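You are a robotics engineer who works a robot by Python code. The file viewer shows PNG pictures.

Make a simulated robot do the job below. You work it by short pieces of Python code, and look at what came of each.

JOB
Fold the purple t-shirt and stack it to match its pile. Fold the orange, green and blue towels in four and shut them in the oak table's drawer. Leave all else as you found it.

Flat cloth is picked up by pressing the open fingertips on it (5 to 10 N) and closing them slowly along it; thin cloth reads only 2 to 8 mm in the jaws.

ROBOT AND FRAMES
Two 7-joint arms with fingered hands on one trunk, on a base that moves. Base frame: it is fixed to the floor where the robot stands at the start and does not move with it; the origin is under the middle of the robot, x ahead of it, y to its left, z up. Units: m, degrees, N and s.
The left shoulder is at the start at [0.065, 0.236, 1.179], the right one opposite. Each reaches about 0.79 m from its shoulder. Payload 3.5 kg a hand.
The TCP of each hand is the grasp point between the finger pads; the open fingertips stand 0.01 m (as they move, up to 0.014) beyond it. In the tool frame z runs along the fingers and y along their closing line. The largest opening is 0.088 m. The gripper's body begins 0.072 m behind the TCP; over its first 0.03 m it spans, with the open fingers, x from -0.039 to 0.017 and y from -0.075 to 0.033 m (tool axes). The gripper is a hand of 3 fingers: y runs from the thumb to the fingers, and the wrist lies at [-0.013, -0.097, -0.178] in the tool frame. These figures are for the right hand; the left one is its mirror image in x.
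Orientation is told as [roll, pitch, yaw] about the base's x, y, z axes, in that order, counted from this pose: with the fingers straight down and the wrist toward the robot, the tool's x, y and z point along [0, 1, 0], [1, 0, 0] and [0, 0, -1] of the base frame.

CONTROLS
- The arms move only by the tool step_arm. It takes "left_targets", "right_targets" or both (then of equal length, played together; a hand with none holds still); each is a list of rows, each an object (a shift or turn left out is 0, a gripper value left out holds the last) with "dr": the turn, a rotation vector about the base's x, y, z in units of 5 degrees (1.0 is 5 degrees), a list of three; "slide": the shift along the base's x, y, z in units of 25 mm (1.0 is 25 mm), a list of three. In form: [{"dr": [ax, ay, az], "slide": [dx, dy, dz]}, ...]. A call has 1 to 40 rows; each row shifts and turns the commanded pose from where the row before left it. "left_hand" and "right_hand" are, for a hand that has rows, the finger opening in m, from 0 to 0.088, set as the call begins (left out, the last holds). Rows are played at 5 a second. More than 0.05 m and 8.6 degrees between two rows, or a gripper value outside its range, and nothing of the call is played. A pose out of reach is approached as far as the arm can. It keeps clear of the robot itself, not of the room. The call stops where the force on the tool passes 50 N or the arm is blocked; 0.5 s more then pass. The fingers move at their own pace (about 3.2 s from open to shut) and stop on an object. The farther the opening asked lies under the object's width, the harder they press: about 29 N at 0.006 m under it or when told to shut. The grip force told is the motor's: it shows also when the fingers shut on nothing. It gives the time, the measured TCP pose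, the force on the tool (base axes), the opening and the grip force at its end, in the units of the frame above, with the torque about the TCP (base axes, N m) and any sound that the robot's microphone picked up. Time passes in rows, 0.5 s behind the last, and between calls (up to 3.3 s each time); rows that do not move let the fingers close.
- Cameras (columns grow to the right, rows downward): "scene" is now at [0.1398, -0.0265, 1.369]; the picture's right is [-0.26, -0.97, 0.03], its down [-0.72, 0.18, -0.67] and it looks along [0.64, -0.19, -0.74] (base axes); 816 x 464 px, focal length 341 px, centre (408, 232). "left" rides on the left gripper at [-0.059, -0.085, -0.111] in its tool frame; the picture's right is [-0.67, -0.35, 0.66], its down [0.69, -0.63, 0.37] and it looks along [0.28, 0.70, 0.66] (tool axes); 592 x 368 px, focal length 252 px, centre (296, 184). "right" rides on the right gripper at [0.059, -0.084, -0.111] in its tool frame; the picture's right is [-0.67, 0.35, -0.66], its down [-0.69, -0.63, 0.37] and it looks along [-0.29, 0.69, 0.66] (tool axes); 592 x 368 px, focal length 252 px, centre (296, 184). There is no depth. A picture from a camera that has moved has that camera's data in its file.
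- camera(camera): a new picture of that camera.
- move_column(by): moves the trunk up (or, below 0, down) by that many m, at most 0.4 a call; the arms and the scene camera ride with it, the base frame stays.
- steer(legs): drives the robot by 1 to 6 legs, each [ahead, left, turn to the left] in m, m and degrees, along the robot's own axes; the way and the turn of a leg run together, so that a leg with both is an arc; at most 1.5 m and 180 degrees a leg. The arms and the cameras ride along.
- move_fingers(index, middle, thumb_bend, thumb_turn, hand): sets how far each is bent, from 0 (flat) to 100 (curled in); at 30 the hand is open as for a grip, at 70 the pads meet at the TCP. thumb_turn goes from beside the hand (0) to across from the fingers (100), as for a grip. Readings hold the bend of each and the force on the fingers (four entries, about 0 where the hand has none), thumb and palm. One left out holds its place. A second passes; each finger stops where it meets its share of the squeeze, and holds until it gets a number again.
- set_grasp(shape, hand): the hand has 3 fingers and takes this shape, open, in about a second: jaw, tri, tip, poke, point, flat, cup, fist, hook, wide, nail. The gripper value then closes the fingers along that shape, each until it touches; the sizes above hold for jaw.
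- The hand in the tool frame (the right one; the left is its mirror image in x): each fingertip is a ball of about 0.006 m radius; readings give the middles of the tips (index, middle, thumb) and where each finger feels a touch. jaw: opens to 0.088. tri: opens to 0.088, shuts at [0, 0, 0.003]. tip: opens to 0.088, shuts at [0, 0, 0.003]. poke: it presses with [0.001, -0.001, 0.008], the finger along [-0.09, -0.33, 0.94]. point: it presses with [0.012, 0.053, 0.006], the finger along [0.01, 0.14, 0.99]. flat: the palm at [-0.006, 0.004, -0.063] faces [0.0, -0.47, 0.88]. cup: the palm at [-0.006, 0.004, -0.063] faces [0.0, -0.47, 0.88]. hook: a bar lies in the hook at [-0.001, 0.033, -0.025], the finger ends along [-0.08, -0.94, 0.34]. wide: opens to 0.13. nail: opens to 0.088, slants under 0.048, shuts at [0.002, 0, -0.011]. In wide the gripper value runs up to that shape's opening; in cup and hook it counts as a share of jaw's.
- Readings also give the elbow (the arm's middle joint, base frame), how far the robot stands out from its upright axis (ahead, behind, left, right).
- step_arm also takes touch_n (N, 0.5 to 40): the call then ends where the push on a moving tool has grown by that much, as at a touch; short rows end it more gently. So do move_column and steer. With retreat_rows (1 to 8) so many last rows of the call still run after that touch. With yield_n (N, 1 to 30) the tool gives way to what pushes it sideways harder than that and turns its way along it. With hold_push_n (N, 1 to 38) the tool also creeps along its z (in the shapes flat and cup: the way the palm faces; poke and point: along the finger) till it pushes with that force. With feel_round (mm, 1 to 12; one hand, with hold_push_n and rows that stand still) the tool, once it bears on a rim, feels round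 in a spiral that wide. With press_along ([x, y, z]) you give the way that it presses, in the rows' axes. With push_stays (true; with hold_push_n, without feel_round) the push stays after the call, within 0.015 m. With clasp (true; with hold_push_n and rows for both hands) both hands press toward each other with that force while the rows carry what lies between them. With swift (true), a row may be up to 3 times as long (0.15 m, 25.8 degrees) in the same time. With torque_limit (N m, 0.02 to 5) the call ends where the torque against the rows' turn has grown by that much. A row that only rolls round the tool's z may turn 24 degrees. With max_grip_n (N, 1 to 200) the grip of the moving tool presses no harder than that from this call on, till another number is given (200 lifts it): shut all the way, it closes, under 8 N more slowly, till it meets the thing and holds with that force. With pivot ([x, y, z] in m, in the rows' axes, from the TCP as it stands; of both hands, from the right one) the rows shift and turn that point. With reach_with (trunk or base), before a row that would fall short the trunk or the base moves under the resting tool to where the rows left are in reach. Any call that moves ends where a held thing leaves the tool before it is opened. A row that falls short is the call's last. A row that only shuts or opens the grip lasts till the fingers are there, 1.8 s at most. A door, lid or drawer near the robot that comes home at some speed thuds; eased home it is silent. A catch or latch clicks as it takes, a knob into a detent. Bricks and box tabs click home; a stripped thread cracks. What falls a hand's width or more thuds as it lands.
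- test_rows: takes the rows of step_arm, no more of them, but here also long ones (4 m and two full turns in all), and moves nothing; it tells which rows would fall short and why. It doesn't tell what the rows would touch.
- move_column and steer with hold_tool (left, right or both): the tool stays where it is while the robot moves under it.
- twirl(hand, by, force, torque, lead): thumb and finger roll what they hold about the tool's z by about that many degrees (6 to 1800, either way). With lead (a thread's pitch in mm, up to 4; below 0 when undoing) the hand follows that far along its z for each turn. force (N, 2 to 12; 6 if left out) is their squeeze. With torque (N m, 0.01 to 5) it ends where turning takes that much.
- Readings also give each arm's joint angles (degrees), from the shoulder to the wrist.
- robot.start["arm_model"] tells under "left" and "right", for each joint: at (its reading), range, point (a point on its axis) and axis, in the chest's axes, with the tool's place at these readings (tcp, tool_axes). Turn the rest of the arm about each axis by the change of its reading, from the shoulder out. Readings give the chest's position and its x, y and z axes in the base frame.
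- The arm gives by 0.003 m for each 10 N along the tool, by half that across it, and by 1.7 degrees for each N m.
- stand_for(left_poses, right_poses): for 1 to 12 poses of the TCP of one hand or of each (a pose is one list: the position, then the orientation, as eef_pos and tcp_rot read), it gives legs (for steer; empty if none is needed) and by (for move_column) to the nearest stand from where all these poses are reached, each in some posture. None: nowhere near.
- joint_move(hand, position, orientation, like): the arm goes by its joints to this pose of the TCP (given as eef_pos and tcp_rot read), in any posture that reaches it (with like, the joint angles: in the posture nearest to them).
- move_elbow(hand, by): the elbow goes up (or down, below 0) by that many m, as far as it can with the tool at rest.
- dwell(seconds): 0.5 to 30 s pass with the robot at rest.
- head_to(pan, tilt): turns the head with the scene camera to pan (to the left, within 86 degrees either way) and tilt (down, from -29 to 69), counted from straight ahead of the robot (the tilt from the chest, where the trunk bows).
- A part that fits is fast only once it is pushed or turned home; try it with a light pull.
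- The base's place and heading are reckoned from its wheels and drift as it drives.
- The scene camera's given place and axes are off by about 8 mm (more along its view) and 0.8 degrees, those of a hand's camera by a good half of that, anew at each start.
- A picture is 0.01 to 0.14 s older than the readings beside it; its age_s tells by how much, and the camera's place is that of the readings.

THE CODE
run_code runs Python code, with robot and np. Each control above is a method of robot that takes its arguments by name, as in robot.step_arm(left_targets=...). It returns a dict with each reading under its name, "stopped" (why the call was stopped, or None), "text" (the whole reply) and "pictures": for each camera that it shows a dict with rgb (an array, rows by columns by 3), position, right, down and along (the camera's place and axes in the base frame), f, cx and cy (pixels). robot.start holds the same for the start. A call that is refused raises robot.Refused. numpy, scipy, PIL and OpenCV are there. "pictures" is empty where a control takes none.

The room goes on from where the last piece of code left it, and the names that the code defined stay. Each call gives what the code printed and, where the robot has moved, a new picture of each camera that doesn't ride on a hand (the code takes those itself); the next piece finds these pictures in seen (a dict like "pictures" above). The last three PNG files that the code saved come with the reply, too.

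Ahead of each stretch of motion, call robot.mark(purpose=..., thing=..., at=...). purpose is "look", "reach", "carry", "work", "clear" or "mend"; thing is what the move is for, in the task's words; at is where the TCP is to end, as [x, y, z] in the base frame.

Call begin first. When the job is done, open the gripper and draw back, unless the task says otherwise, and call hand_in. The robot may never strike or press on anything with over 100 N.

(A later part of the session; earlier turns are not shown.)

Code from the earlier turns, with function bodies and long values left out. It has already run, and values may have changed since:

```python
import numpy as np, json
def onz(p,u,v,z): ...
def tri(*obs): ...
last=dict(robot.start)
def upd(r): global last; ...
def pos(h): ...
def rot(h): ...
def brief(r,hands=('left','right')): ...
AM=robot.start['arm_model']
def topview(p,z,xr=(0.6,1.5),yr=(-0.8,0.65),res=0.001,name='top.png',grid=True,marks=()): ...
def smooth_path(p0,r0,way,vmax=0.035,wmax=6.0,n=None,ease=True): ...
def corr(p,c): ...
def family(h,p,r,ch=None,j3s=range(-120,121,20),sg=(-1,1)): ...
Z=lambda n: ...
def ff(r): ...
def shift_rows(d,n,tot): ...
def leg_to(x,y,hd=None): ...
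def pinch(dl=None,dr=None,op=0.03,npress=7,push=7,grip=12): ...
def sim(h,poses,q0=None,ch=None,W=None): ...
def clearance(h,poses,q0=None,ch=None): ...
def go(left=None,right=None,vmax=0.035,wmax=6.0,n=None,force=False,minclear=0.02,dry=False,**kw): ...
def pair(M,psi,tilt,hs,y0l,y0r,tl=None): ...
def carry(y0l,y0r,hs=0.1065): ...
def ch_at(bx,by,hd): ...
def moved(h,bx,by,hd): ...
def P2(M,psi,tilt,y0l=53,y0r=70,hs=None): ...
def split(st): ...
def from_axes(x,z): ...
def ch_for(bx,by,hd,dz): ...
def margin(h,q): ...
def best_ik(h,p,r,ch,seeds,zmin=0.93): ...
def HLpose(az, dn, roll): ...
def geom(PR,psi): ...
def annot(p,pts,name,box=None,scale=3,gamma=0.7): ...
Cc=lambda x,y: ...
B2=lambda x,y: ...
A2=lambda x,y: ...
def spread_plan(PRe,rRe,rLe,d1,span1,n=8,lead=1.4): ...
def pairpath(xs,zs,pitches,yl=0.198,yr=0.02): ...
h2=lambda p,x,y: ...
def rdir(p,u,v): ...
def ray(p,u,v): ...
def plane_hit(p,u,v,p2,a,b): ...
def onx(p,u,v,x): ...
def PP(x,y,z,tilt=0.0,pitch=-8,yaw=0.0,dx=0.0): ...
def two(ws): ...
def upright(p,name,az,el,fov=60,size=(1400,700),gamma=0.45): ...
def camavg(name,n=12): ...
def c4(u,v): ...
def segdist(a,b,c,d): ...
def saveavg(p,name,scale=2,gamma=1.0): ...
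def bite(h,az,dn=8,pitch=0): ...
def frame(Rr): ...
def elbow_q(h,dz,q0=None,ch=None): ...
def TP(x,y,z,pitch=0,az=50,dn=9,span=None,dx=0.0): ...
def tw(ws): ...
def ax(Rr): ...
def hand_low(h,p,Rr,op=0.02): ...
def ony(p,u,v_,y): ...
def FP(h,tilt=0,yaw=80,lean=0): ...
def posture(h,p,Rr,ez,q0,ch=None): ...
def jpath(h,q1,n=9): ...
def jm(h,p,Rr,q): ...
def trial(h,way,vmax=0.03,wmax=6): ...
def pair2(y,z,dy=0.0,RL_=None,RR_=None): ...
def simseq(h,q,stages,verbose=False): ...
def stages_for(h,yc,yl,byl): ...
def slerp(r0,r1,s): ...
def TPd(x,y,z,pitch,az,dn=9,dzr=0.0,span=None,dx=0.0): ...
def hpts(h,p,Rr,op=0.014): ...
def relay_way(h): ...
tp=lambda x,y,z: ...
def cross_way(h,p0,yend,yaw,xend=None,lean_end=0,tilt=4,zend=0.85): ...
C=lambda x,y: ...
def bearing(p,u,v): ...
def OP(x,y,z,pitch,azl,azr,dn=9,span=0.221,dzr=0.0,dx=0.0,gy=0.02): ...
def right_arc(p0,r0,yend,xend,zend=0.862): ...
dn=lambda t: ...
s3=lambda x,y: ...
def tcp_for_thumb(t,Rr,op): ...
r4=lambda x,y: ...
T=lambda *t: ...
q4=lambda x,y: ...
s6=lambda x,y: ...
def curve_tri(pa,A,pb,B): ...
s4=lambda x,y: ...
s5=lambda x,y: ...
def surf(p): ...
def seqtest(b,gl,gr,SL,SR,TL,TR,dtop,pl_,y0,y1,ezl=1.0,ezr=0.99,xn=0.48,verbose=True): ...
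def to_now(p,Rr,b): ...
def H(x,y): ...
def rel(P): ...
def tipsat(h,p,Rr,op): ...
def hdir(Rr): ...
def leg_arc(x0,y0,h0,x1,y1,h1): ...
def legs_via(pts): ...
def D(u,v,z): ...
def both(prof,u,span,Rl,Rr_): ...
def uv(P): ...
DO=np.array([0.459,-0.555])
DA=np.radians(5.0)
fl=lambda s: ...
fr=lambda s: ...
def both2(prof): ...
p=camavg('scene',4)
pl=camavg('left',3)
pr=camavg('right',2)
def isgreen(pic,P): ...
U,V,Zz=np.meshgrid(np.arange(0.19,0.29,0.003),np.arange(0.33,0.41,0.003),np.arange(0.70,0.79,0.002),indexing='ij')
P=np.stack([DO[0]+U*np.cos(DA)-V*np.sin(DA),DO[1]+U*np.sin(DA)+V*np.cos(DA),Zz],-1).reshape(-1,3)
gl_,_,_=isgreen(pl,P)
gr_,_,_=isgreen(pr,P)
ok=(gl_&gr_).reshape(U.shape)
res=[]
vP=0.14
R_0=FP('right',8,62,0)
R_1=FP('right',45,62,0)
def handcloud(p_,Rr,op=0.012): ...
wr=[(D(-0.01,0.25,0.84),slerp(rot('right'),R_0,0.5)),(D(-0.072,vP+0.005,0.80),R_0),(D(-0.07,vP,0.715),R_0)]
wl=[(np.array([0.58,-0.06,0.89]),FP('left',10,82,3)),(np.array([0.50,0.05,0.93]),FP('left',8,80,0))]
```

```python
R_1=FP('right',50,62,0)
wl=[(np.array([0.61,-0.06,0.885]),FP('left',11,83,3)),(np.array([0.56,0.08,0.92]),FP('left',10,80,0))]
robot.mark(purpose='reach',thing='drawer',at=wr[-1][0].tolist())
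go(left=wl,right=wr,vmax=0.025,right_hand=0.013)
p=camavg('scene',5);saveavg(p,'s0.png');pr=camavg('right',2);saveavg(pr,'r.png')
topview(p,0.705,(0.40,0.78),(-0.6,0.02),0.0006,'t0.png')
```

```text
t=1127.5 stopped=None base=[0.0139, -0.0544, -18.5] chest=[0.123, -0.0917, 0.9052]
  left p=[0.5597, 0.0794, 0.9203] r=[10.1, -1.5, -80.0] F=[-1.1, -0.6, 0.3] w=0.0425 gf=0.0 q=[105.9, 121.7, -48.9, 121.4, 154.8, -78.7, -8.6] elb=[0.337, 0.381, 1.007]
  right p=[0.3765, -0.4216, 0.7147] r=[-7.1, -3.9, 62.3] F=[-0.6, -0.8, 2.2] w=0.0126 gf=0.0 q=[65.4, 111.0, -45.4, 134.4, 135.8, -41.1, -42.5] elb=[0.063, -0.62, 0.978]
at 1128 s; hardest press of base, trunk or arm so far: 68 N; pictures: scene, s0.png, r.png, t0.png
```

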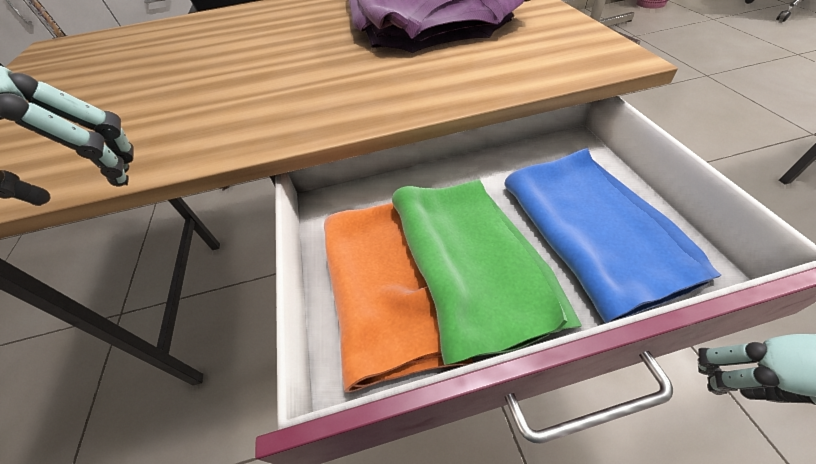

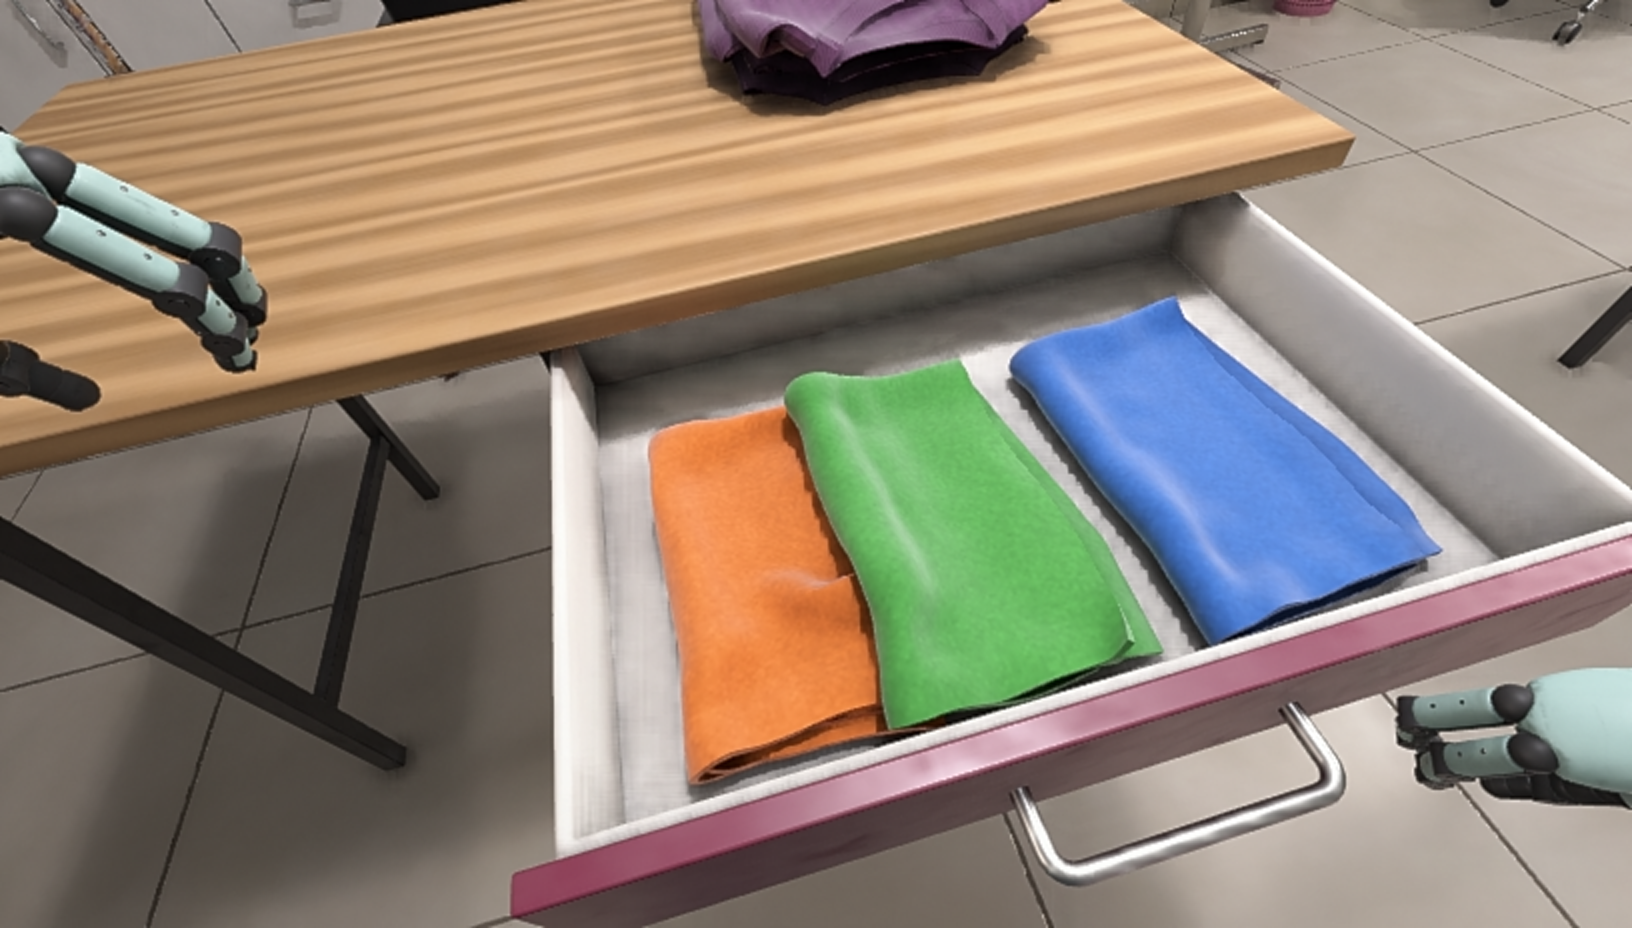

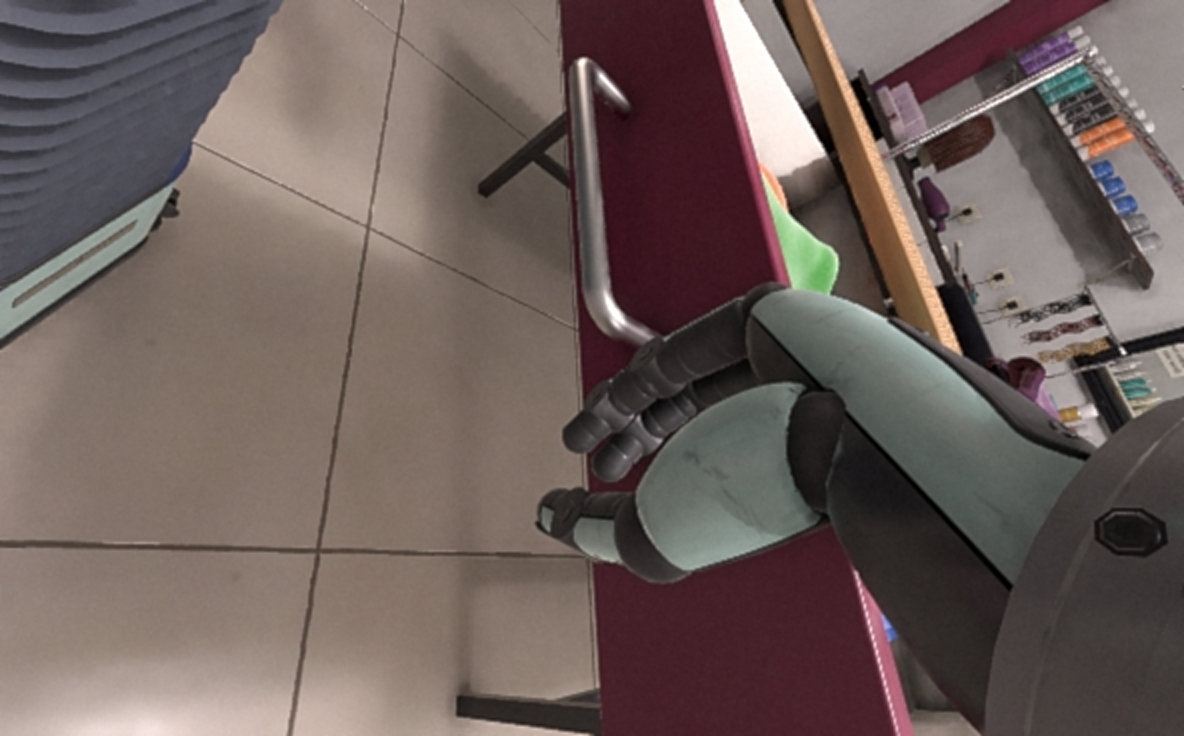

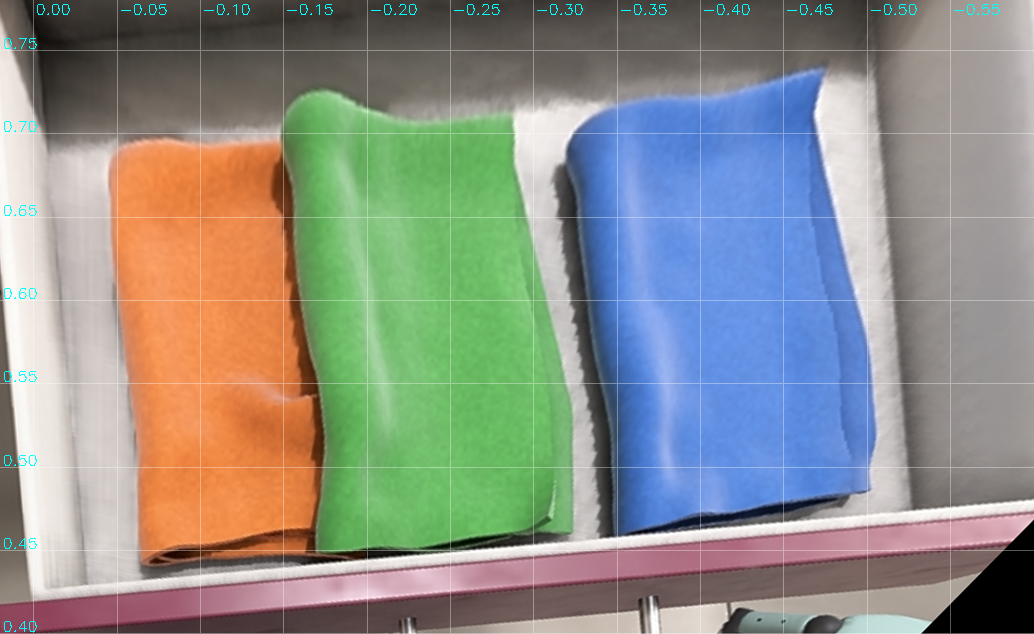

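```python
print('green top',tri(h2(p,815,372),h2(pr,838,262)),'underside',[onx(pr,*H(*x),0.73).round(3) for x in [(862,235),(880,280)]])
R_m=FP('right',30,62,0)
way=[(D(0.06,vP,0.712),R_m),(D(0.20,vP,0.707),FP('right',46,62,0)),(D(0.268,vP,0.706),R_1)]
go(right=way,vmax=0.016,dry=True,minclear=-0.1)
print(trial('right',way+[(D(0.32,vP,0.706),R_1)]))
pz=smooth_path(pos('right'),rot('right'),way,0.016,6);o=sim('right',pz)
for (p_,r_),x in list(zip(pz,o))[::4]:
    print(uv(p_),'elbow',uv(x[1]),x[1][2].round(3),'wrist',uv(x[2]),x[2][2].round(3),x[0].round(0))
```

```text
green top (array([ 0.6741, -0.1714,  0.7516]), [0.001, 0.001]) underside [array([ 0.73 , -0.111,  0.77 ]), array([ 0.73 , -0.168,  0.772])]
clear right -0.036 (25, np.float64(0.2)) end q [ 79.  52. -43.  80. 107. -30. -72.] elbow [ 0.277 -0.555  0.785] maxerr 0.0002
rows 26 ok True
every row is in reach
[-0.062  0.14 ] elbow [-0.393 -0.032] 0.972 wrist [-0.133  0.054] 0.884 [ 65. 109. -46. 133. 134. -40. -43.]
[-0.017  0.14 ] elbow [-0.372 -0.042] 0.943 wrist [-0.112  0.056] 0.872 [ 66. 102. -45. 130. 123. -35. -41.]
[0.038 0.14 ] elbow [-0.342 -0.048] 0.906 wrist [-0.08   0.059] 0.856 [ 68.  93. -46. 124. 110. -31. -39.]
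[0.099 0.14 ] elbow [-0.304 -0.046] 0.867 wrist [-0.039  0.06 ] 0.836 [ 71.  83. -47. 116. 101. -28. -41.]
[0.159 0.14 ] elbow [-0.264 -0.034] 0.832 wrist [0.007 0.062] 0.817 [ 73.  72. -47. 106.  98. -26. -48.]
[0.214 0.14 ] elbow [-0.224 -0.014] 0.805 wrist [0.053 0.062] 0.803 [ 76.  62. -46.  94. 101. -26. -59.]
[0.259 0.14 ] elbow [-0.188  0.01 ] 0.788 wrist [0.094 0.063] 0.795 [ 78.  54. -44.  83. 106. -29. -70.]
at 1128 s; hardest press of base, trunk or arm so far: 68 N; pictures: scene
```

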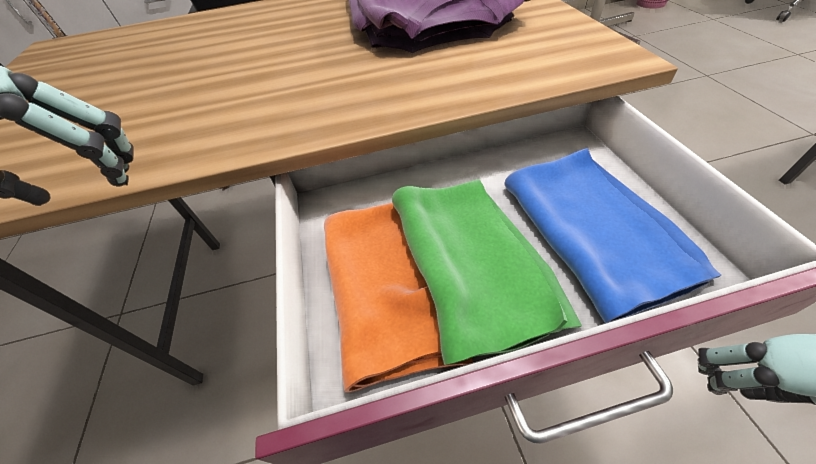

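```python
robot.mark(purpose='work',thing='drawer',at=D(0.303,vP,0.706).tolist())
way=[(D(0.06,vP,0.712),R_m),(D(0.225,vP,0.706),R_1)]
r=go(right=way,vmax=0.015,minclear=-0.1);print([l for l in r['text'].split('\n') if 'lean' in l or 'sound' in l or 'hear' in l or 'finger forces' in l])
p=camavg('scene',3);saveavg(p,'s0.png');pr=camavg('right',2);saveavg(pr,'r.png')
```

```text
t=1132.7 stopped=None base=[0.0139, -0.0544, -18.5] chest=[0.1239, -0.0917, 0.9048]
  right p=[0.6704, -0.3967, 0.7062] r=[-46.6, -21.4, 71.2] F=[-2.3, -0.1, -0.4] w=0.0126 gf=0.1 q=[75.8, 61.2, -46.4, 93.1, 102.1, -22.8, -64.5] elb=[0.238, -0.586, 0.8]
['left_finger forces: [0.1, 0.0, 0.0, 0.0, 0.0, 0.1]', 'right_finger forces: [0.0, 2.3, 0.0, 0.0, 0.0, 0.0]']
at 1133 s; hardest press of base, trunk or arm so far: 68 N; pictures: scene, s0.png, r.png
```

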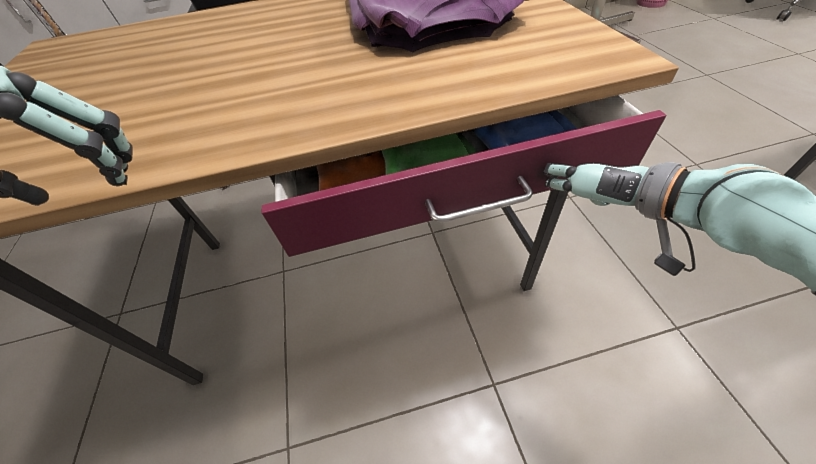

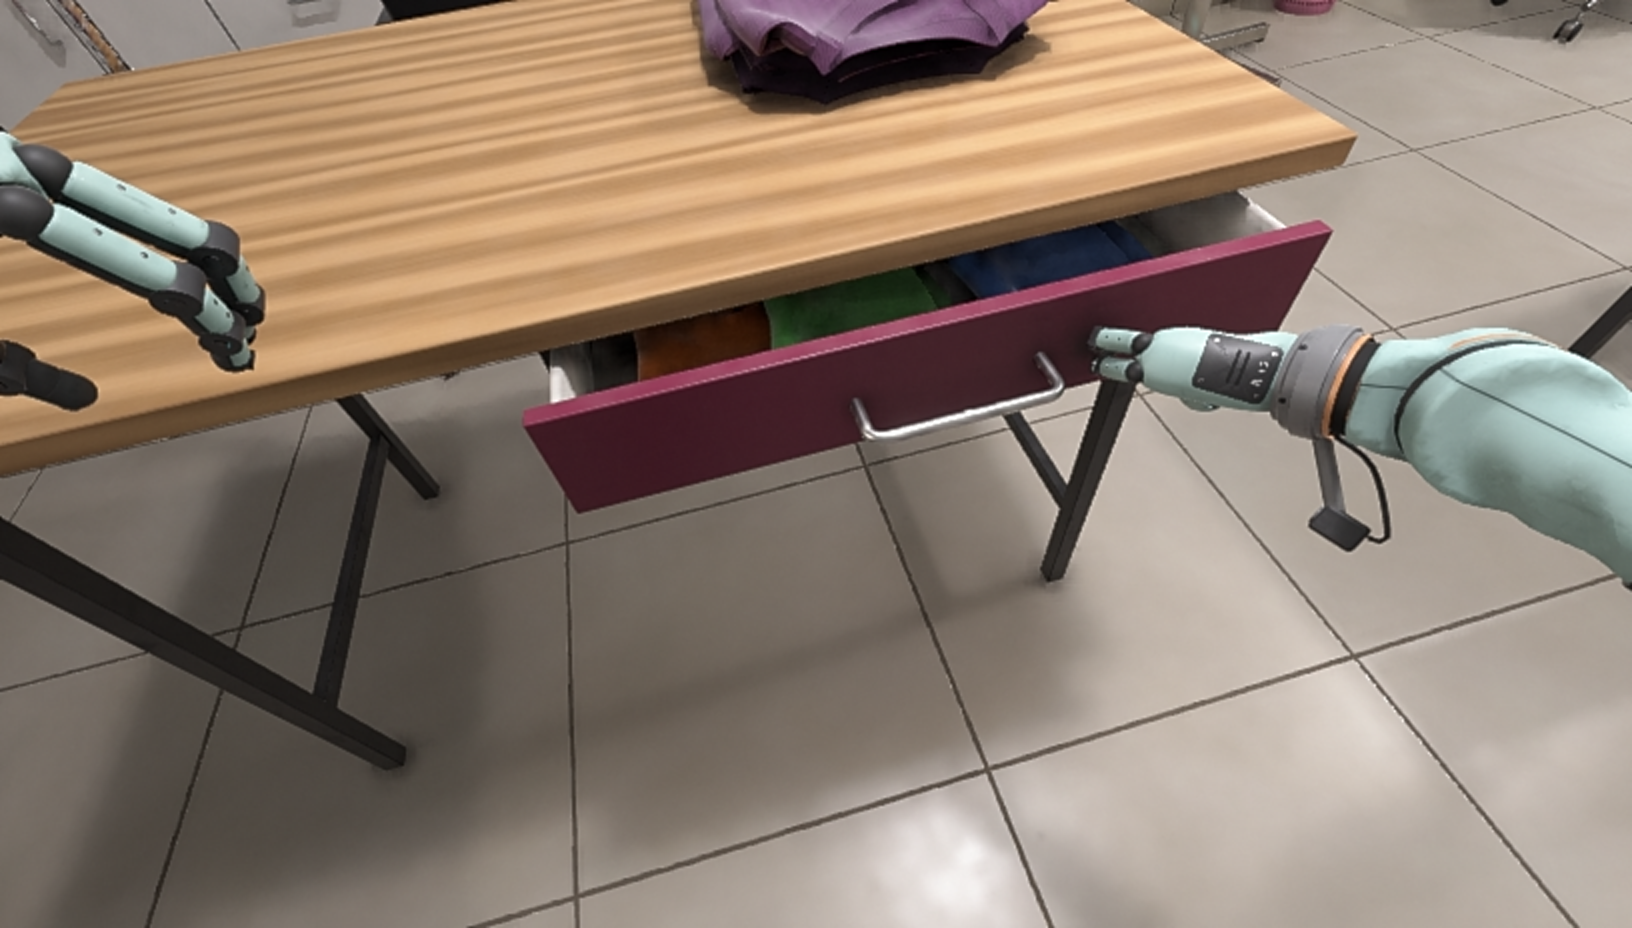

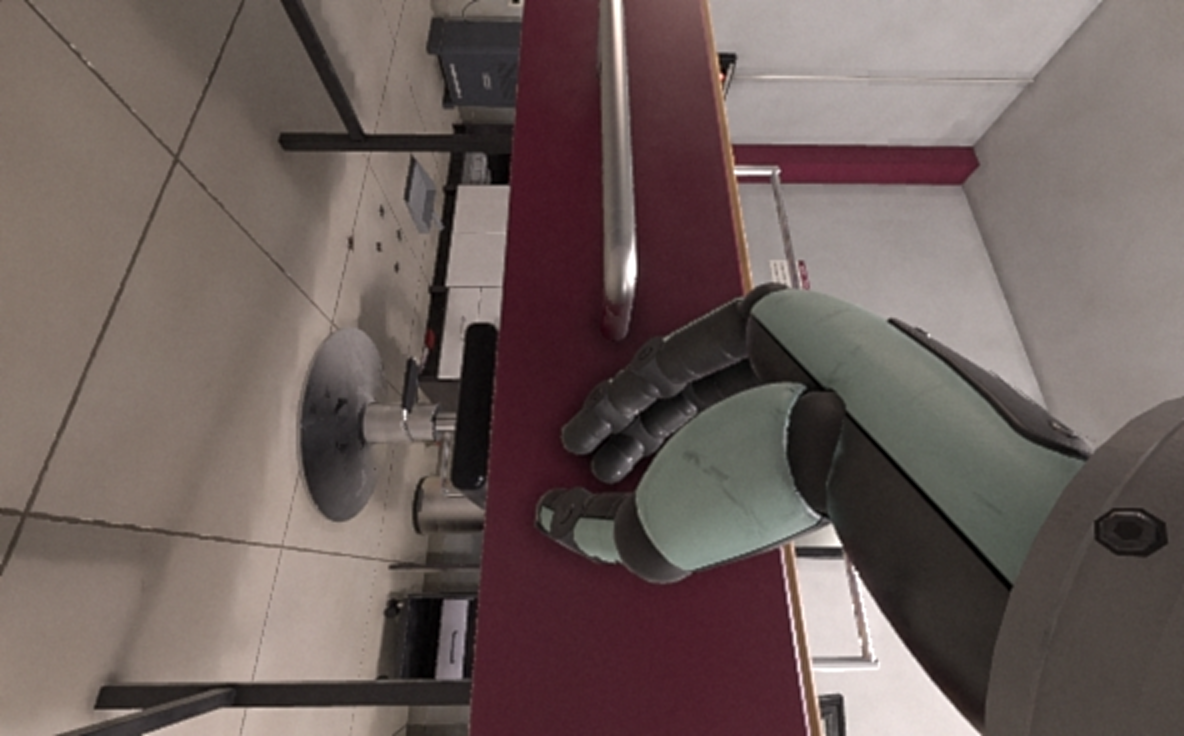

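```python
print('face now',uv(onz(p,*H(524,423),0.771)),uv(onz(p,*H(1333,232),0.771)),'edge',uv(onz(p,*H(1357,136),0.802)),uv(onz(p,*H(0,447),0.802)),'tcp',uv(pos('right')))
d=np.array([np.cos(DA),np.sin(DA),0])
rows=shift_rows(d*0.06,12,12)+shift_rows(d*0.04,16,16)
r=upd(robot.step_arm(right_targets=rows,touch_n=10));brief(r,['right']);print(uv(pos('right')));print([l for l in r['text'].split('\n') if any(k in l for k in('lean','sound','hear','finger forces','click','thud','stopped','touch'))])
p=camavg('scene',4);saveavg(p,'s0.png');pr=camavg('right',2);saveavg(pr,'r.png')
```

```text
face now [0.245 0.551] [ 0.242 -0.013] edge [ 0.302 -0.064] [0.298 0.851] tcp [0.224 0.139]
t=1137.4 stopped=stopped in row 21 (right hand): the force on the tool changed by as much as was asked; the commanded pose now lies on the row's line, as far along as the tool got base=[0.014, -0.0544, -18.5] chest=[0.1239, -0.0915, 0.9047]
  right p=[0.7466, -0.3896, 0.7063] r=[-46.7, -21.3, 71.6] F=[-3.4, 1.4, -0.3] w=0.0129 gf=0.0 q=[82.9, 45.7, -41.7, 70.1, 111.8, -33.6, -78.4] elb=[0.302, -0.532, 0.783]
[0.301 0.14 ]
['left_finger forces: [0.0, 0.0, 0.0, 0.0, 0.0, 0.0]', 'right_finger forces: [0.0, 5.0, 0.0, 0.1, 0.0, 0.0]', 'right_touch: [-, [-0.0125, 0.0171, 0.0073], -]', 'heard: thud', "stopped in row 21 (right hand): the force on the tool changed by as much as was asked; the commanded pose now lies on the row's line, as far along as the tool got"]
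at 1137 s; hardest press of base, trunk or arm so far: 68 N; pictures: scene, s0.png, r.png
```

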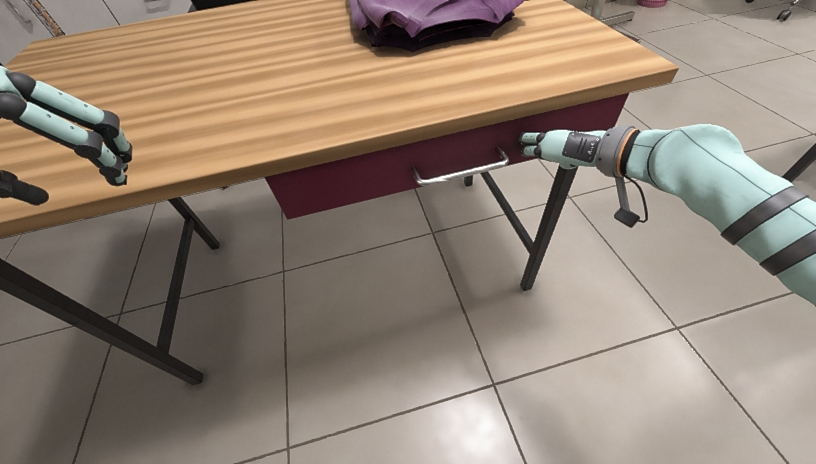

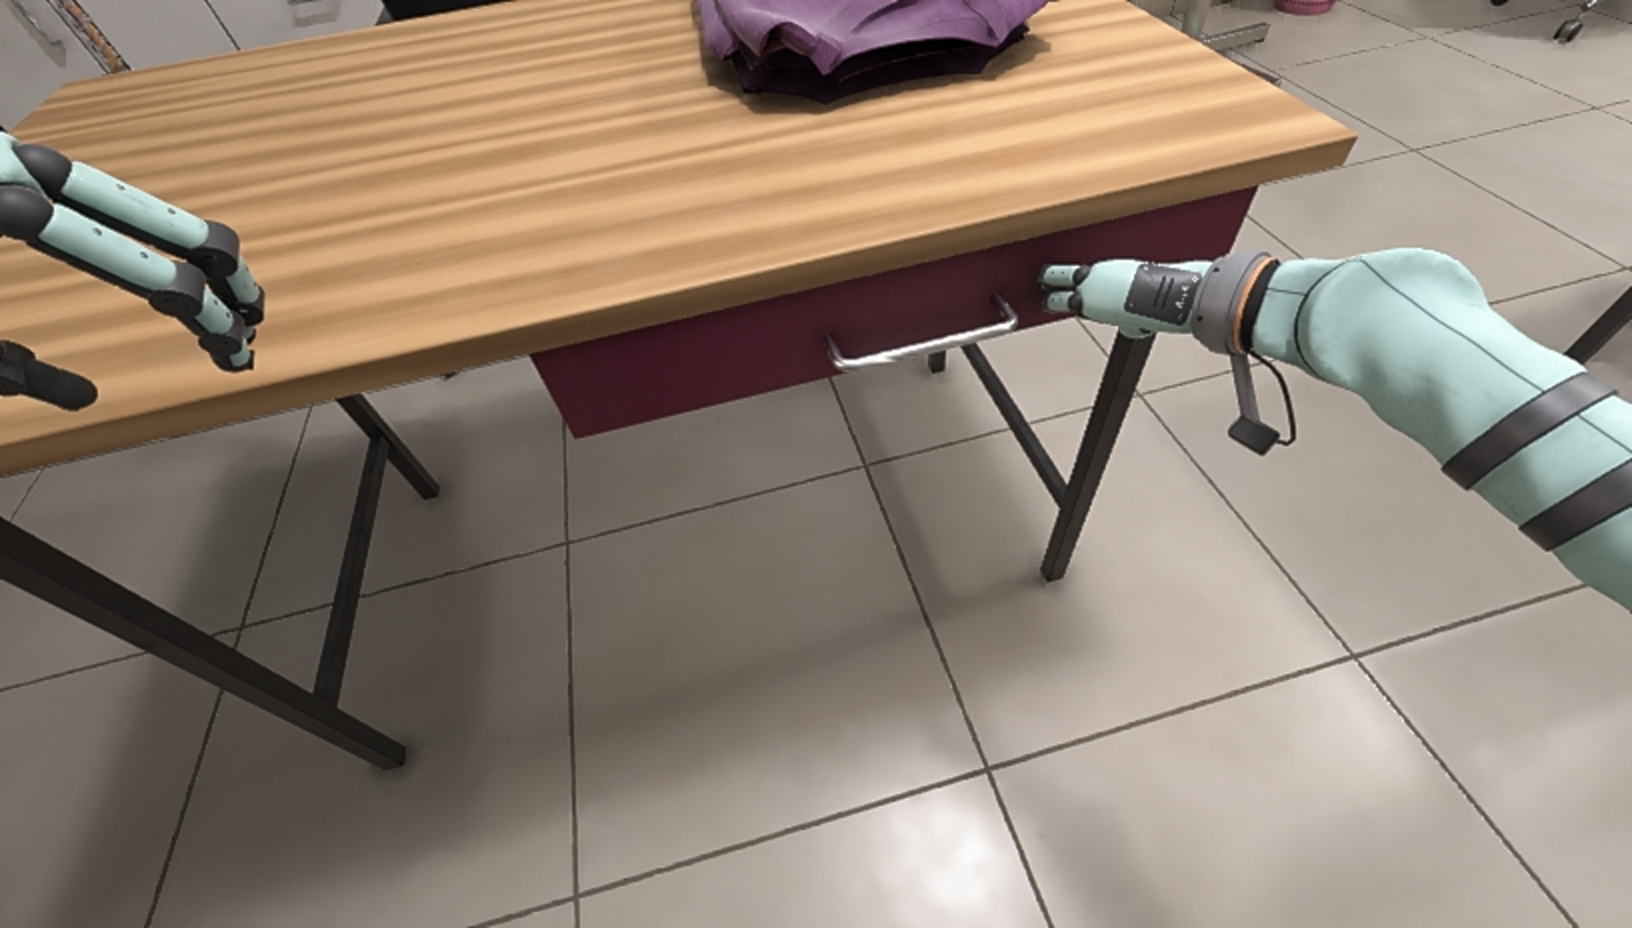

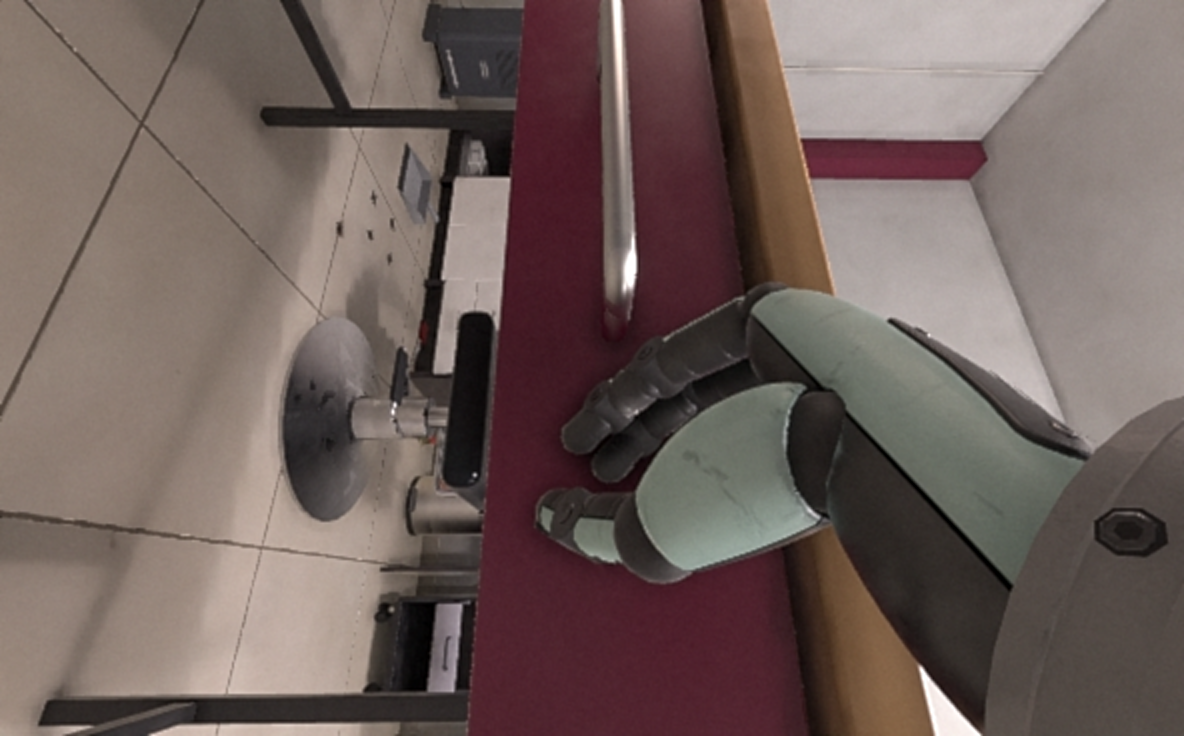

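```python
end=D(0.13,0.135,0.78)
robot.mark(purpose='clear',thing='drawer',at=end.tolist())
go(right=[(D(0.24,vP,0.712),R_1),(end,FP('right',35,62,0))],vmax=0.025,minclear=-0.2,right_hand=0.06)
p=camavg('scene',5);saveavg(p,'s0.png');pl=camavg('left',3);saveavg(pl,'l.png')
S0=robot.start['pictures']['scene']
def gap(pic,corner,e1,e2):
    c=onz(pic,*H(*corner),0.677);a=onz(pic,*H(*e1),0.802);b=onz(pic,*H(*e2),0.802);t=(b-a)[:2]/np.linalg.norm((b-a)[:2]);return round(float(abs(t[0]*(c-a)[1]-t[1]*(c-a)[0])),4)
print('face behind table edge: now',gap(p,(576,438),(0,447),(1357,136)),' start',gap(S0,(697,487),(150,502),(1158,367)))
```

```text
t=1139.8 stopped=None base=[0.0139, -0.0544, -18.5] chest=[0.124, -0.0917, 0.9041]
  right p=[0.5768, -0.4107, 0.7801] r=[-31.6, -15.6, 66.1] F=[0.4, 2.0, -1.2] w=0.0622 gf=0.1 q=[83.1, 81.6, -46.7, 111.2, 109.9, -39.4, -35.9] elb=[0.184, -0.624, 0.889]
face behind table edge: now 0.0204  start 0.0187
at 1140 s; hardest press of base, trunk or arm so far: 68 N; pictures: scene, s0.png, l.png
```

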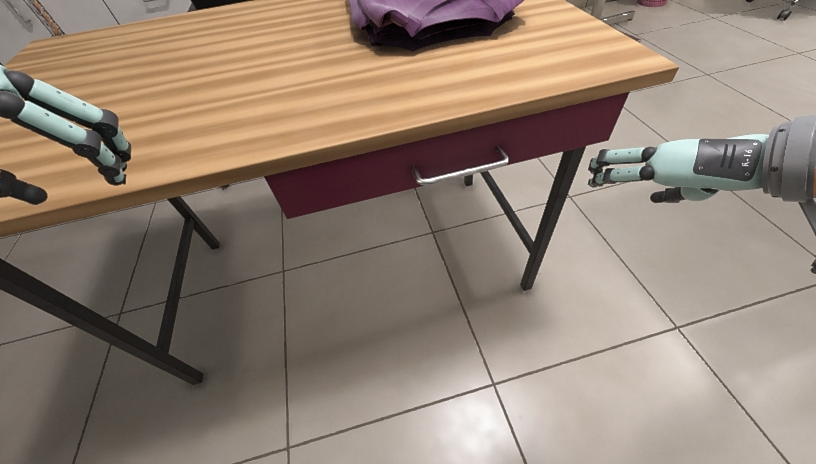

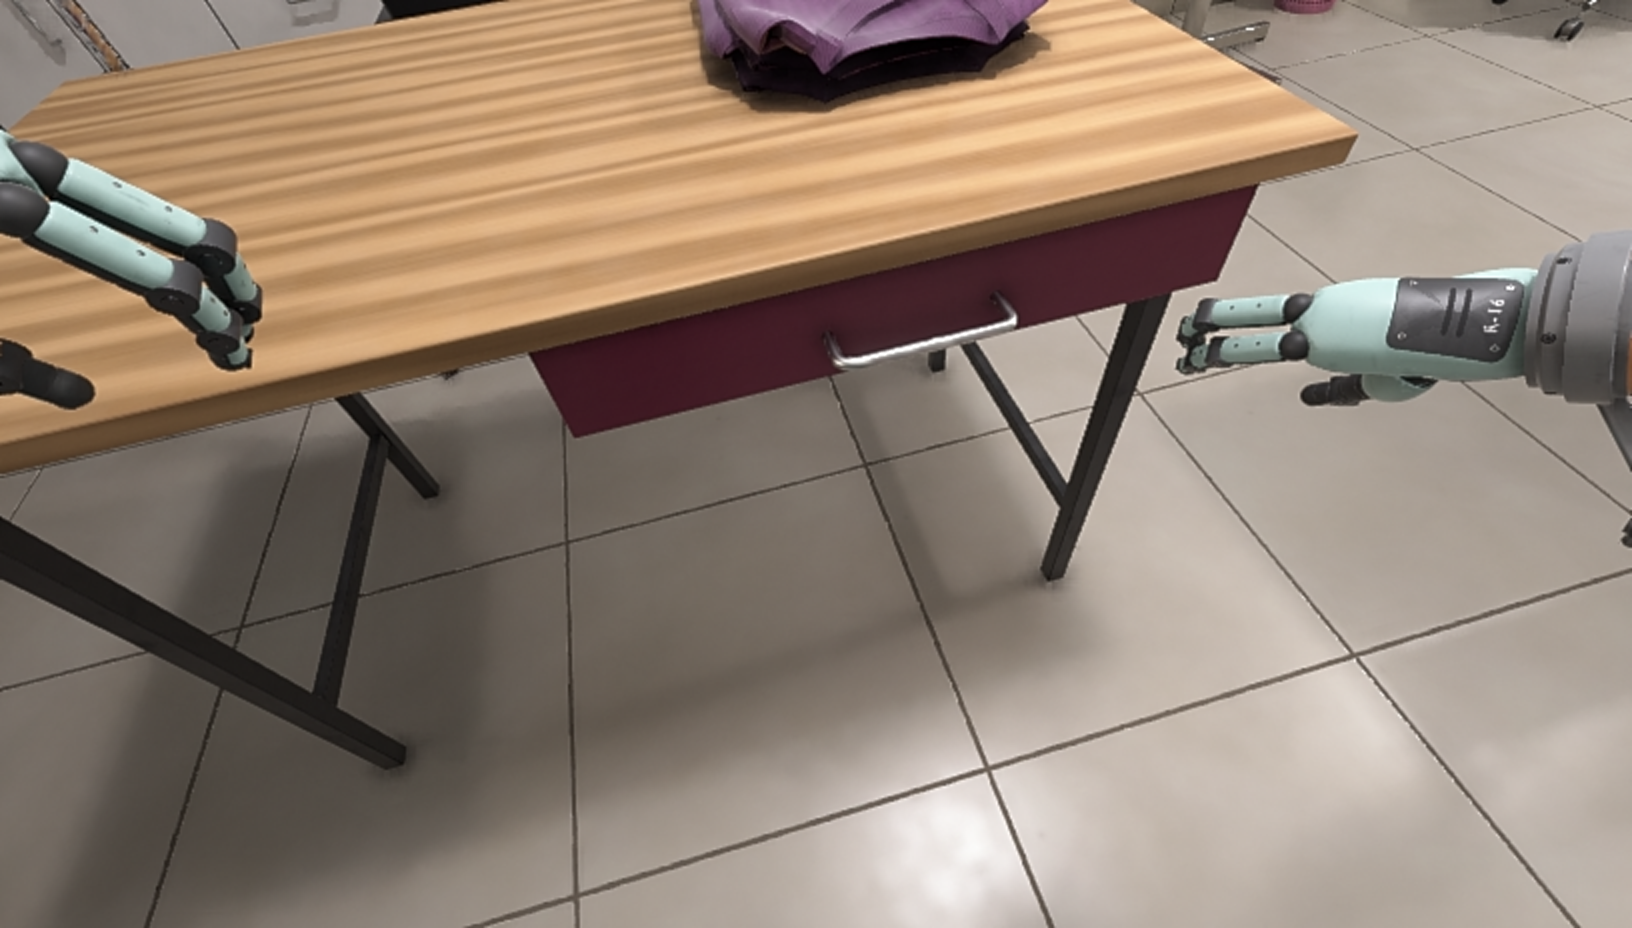

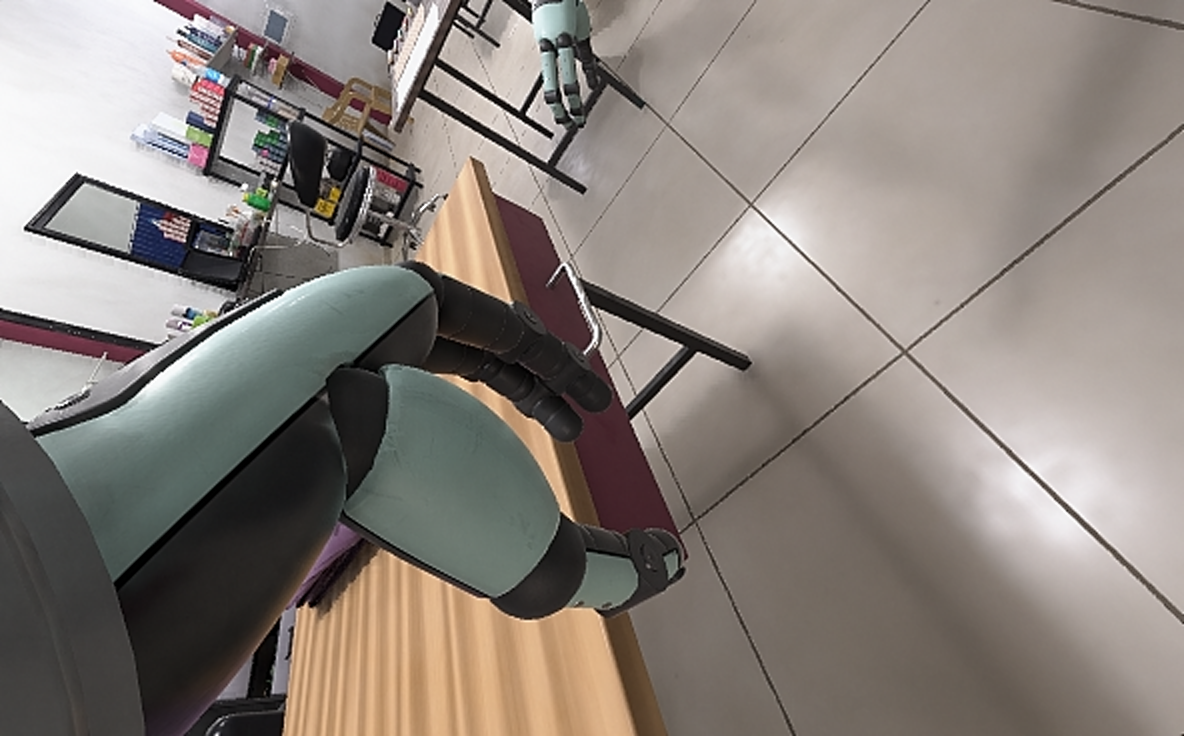

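```python
robot.mark(purpose='look',thing='purple t-shirt',at=pos('right').tolist())
r=upd(robot.head_to(pan=8,tilt=0));p=camavg('scene',6);saveavg(p,'s0.png')
print([l for l in r['text'].split('\n') if 'hardest' in l or 'stops' in l or 'grip_width' in l])
```

```text
['left_grip_width: 0.0425', 'right_grip_width: 0.0622', 'hardest press of base, trunk or arm so far: 68 N', 'stops so far: 2']
at 1141 s; hardest press of base, trunk or arm so far: 68 N; pictures: scene, s0.png
```

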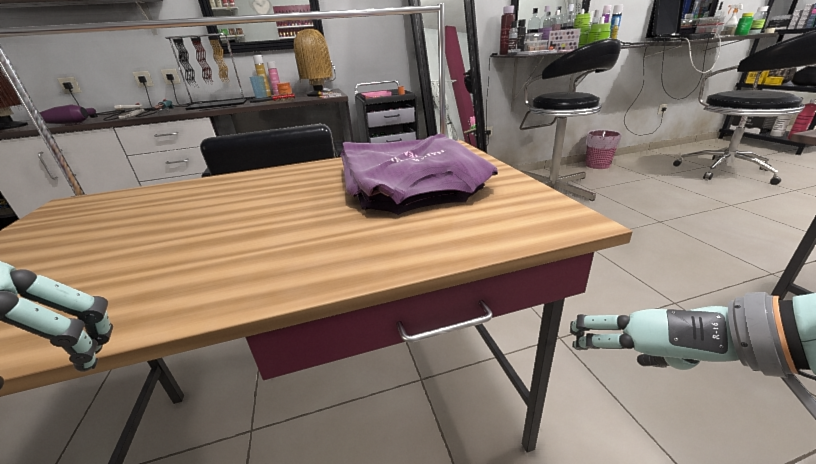

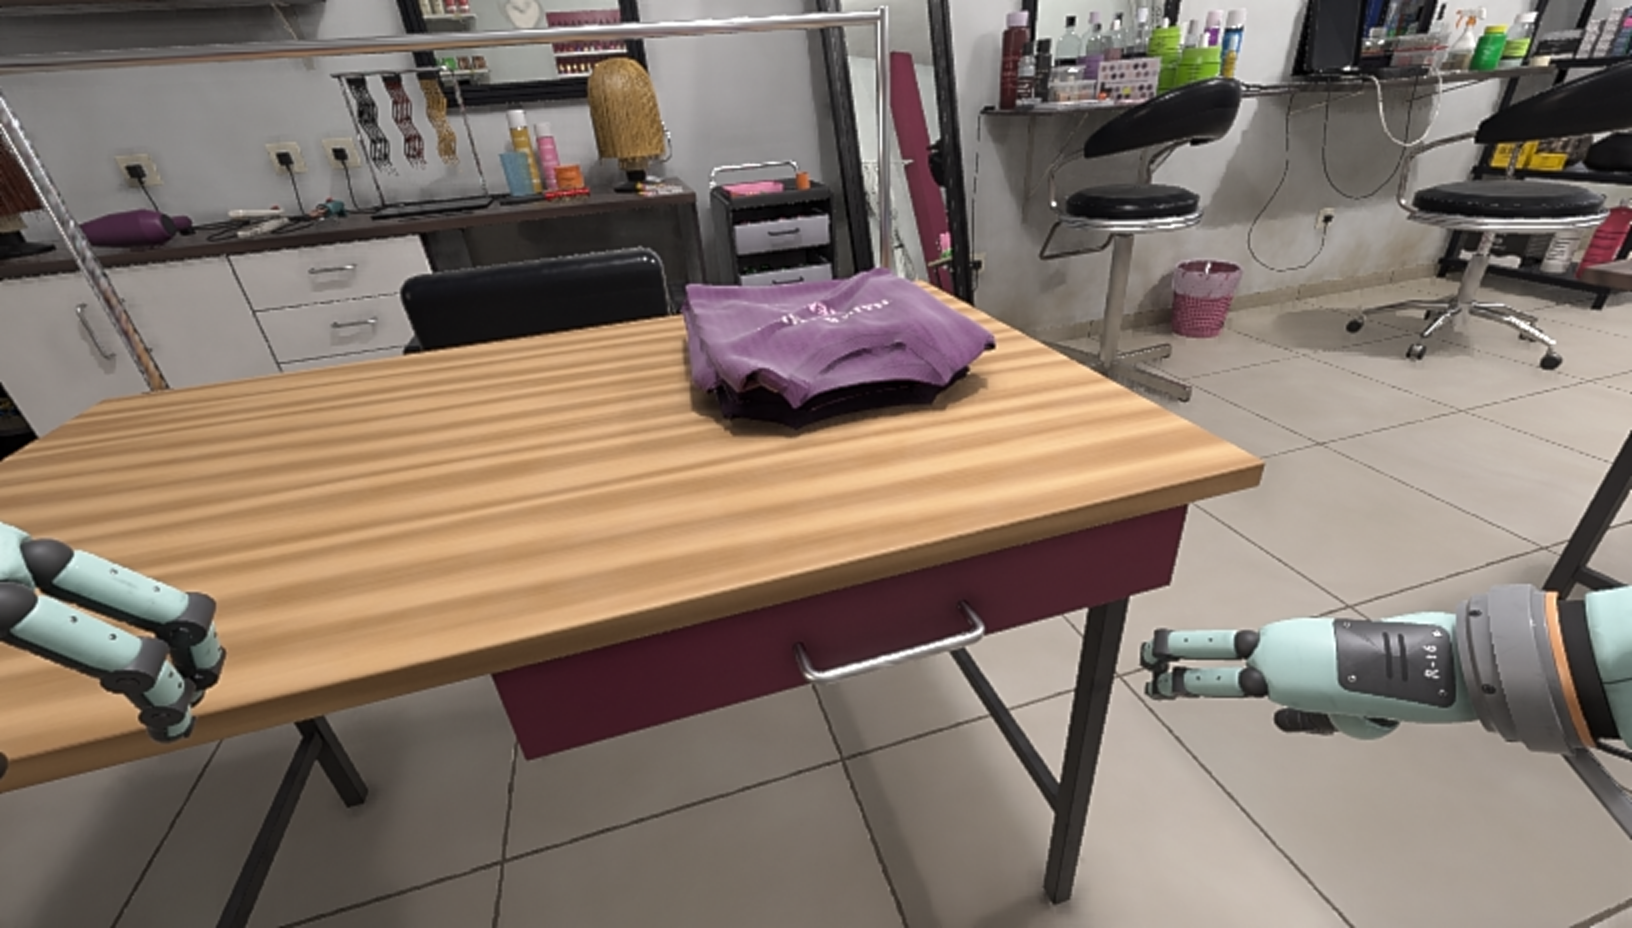

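Request:
hand_in()

```text
Handed in.
```

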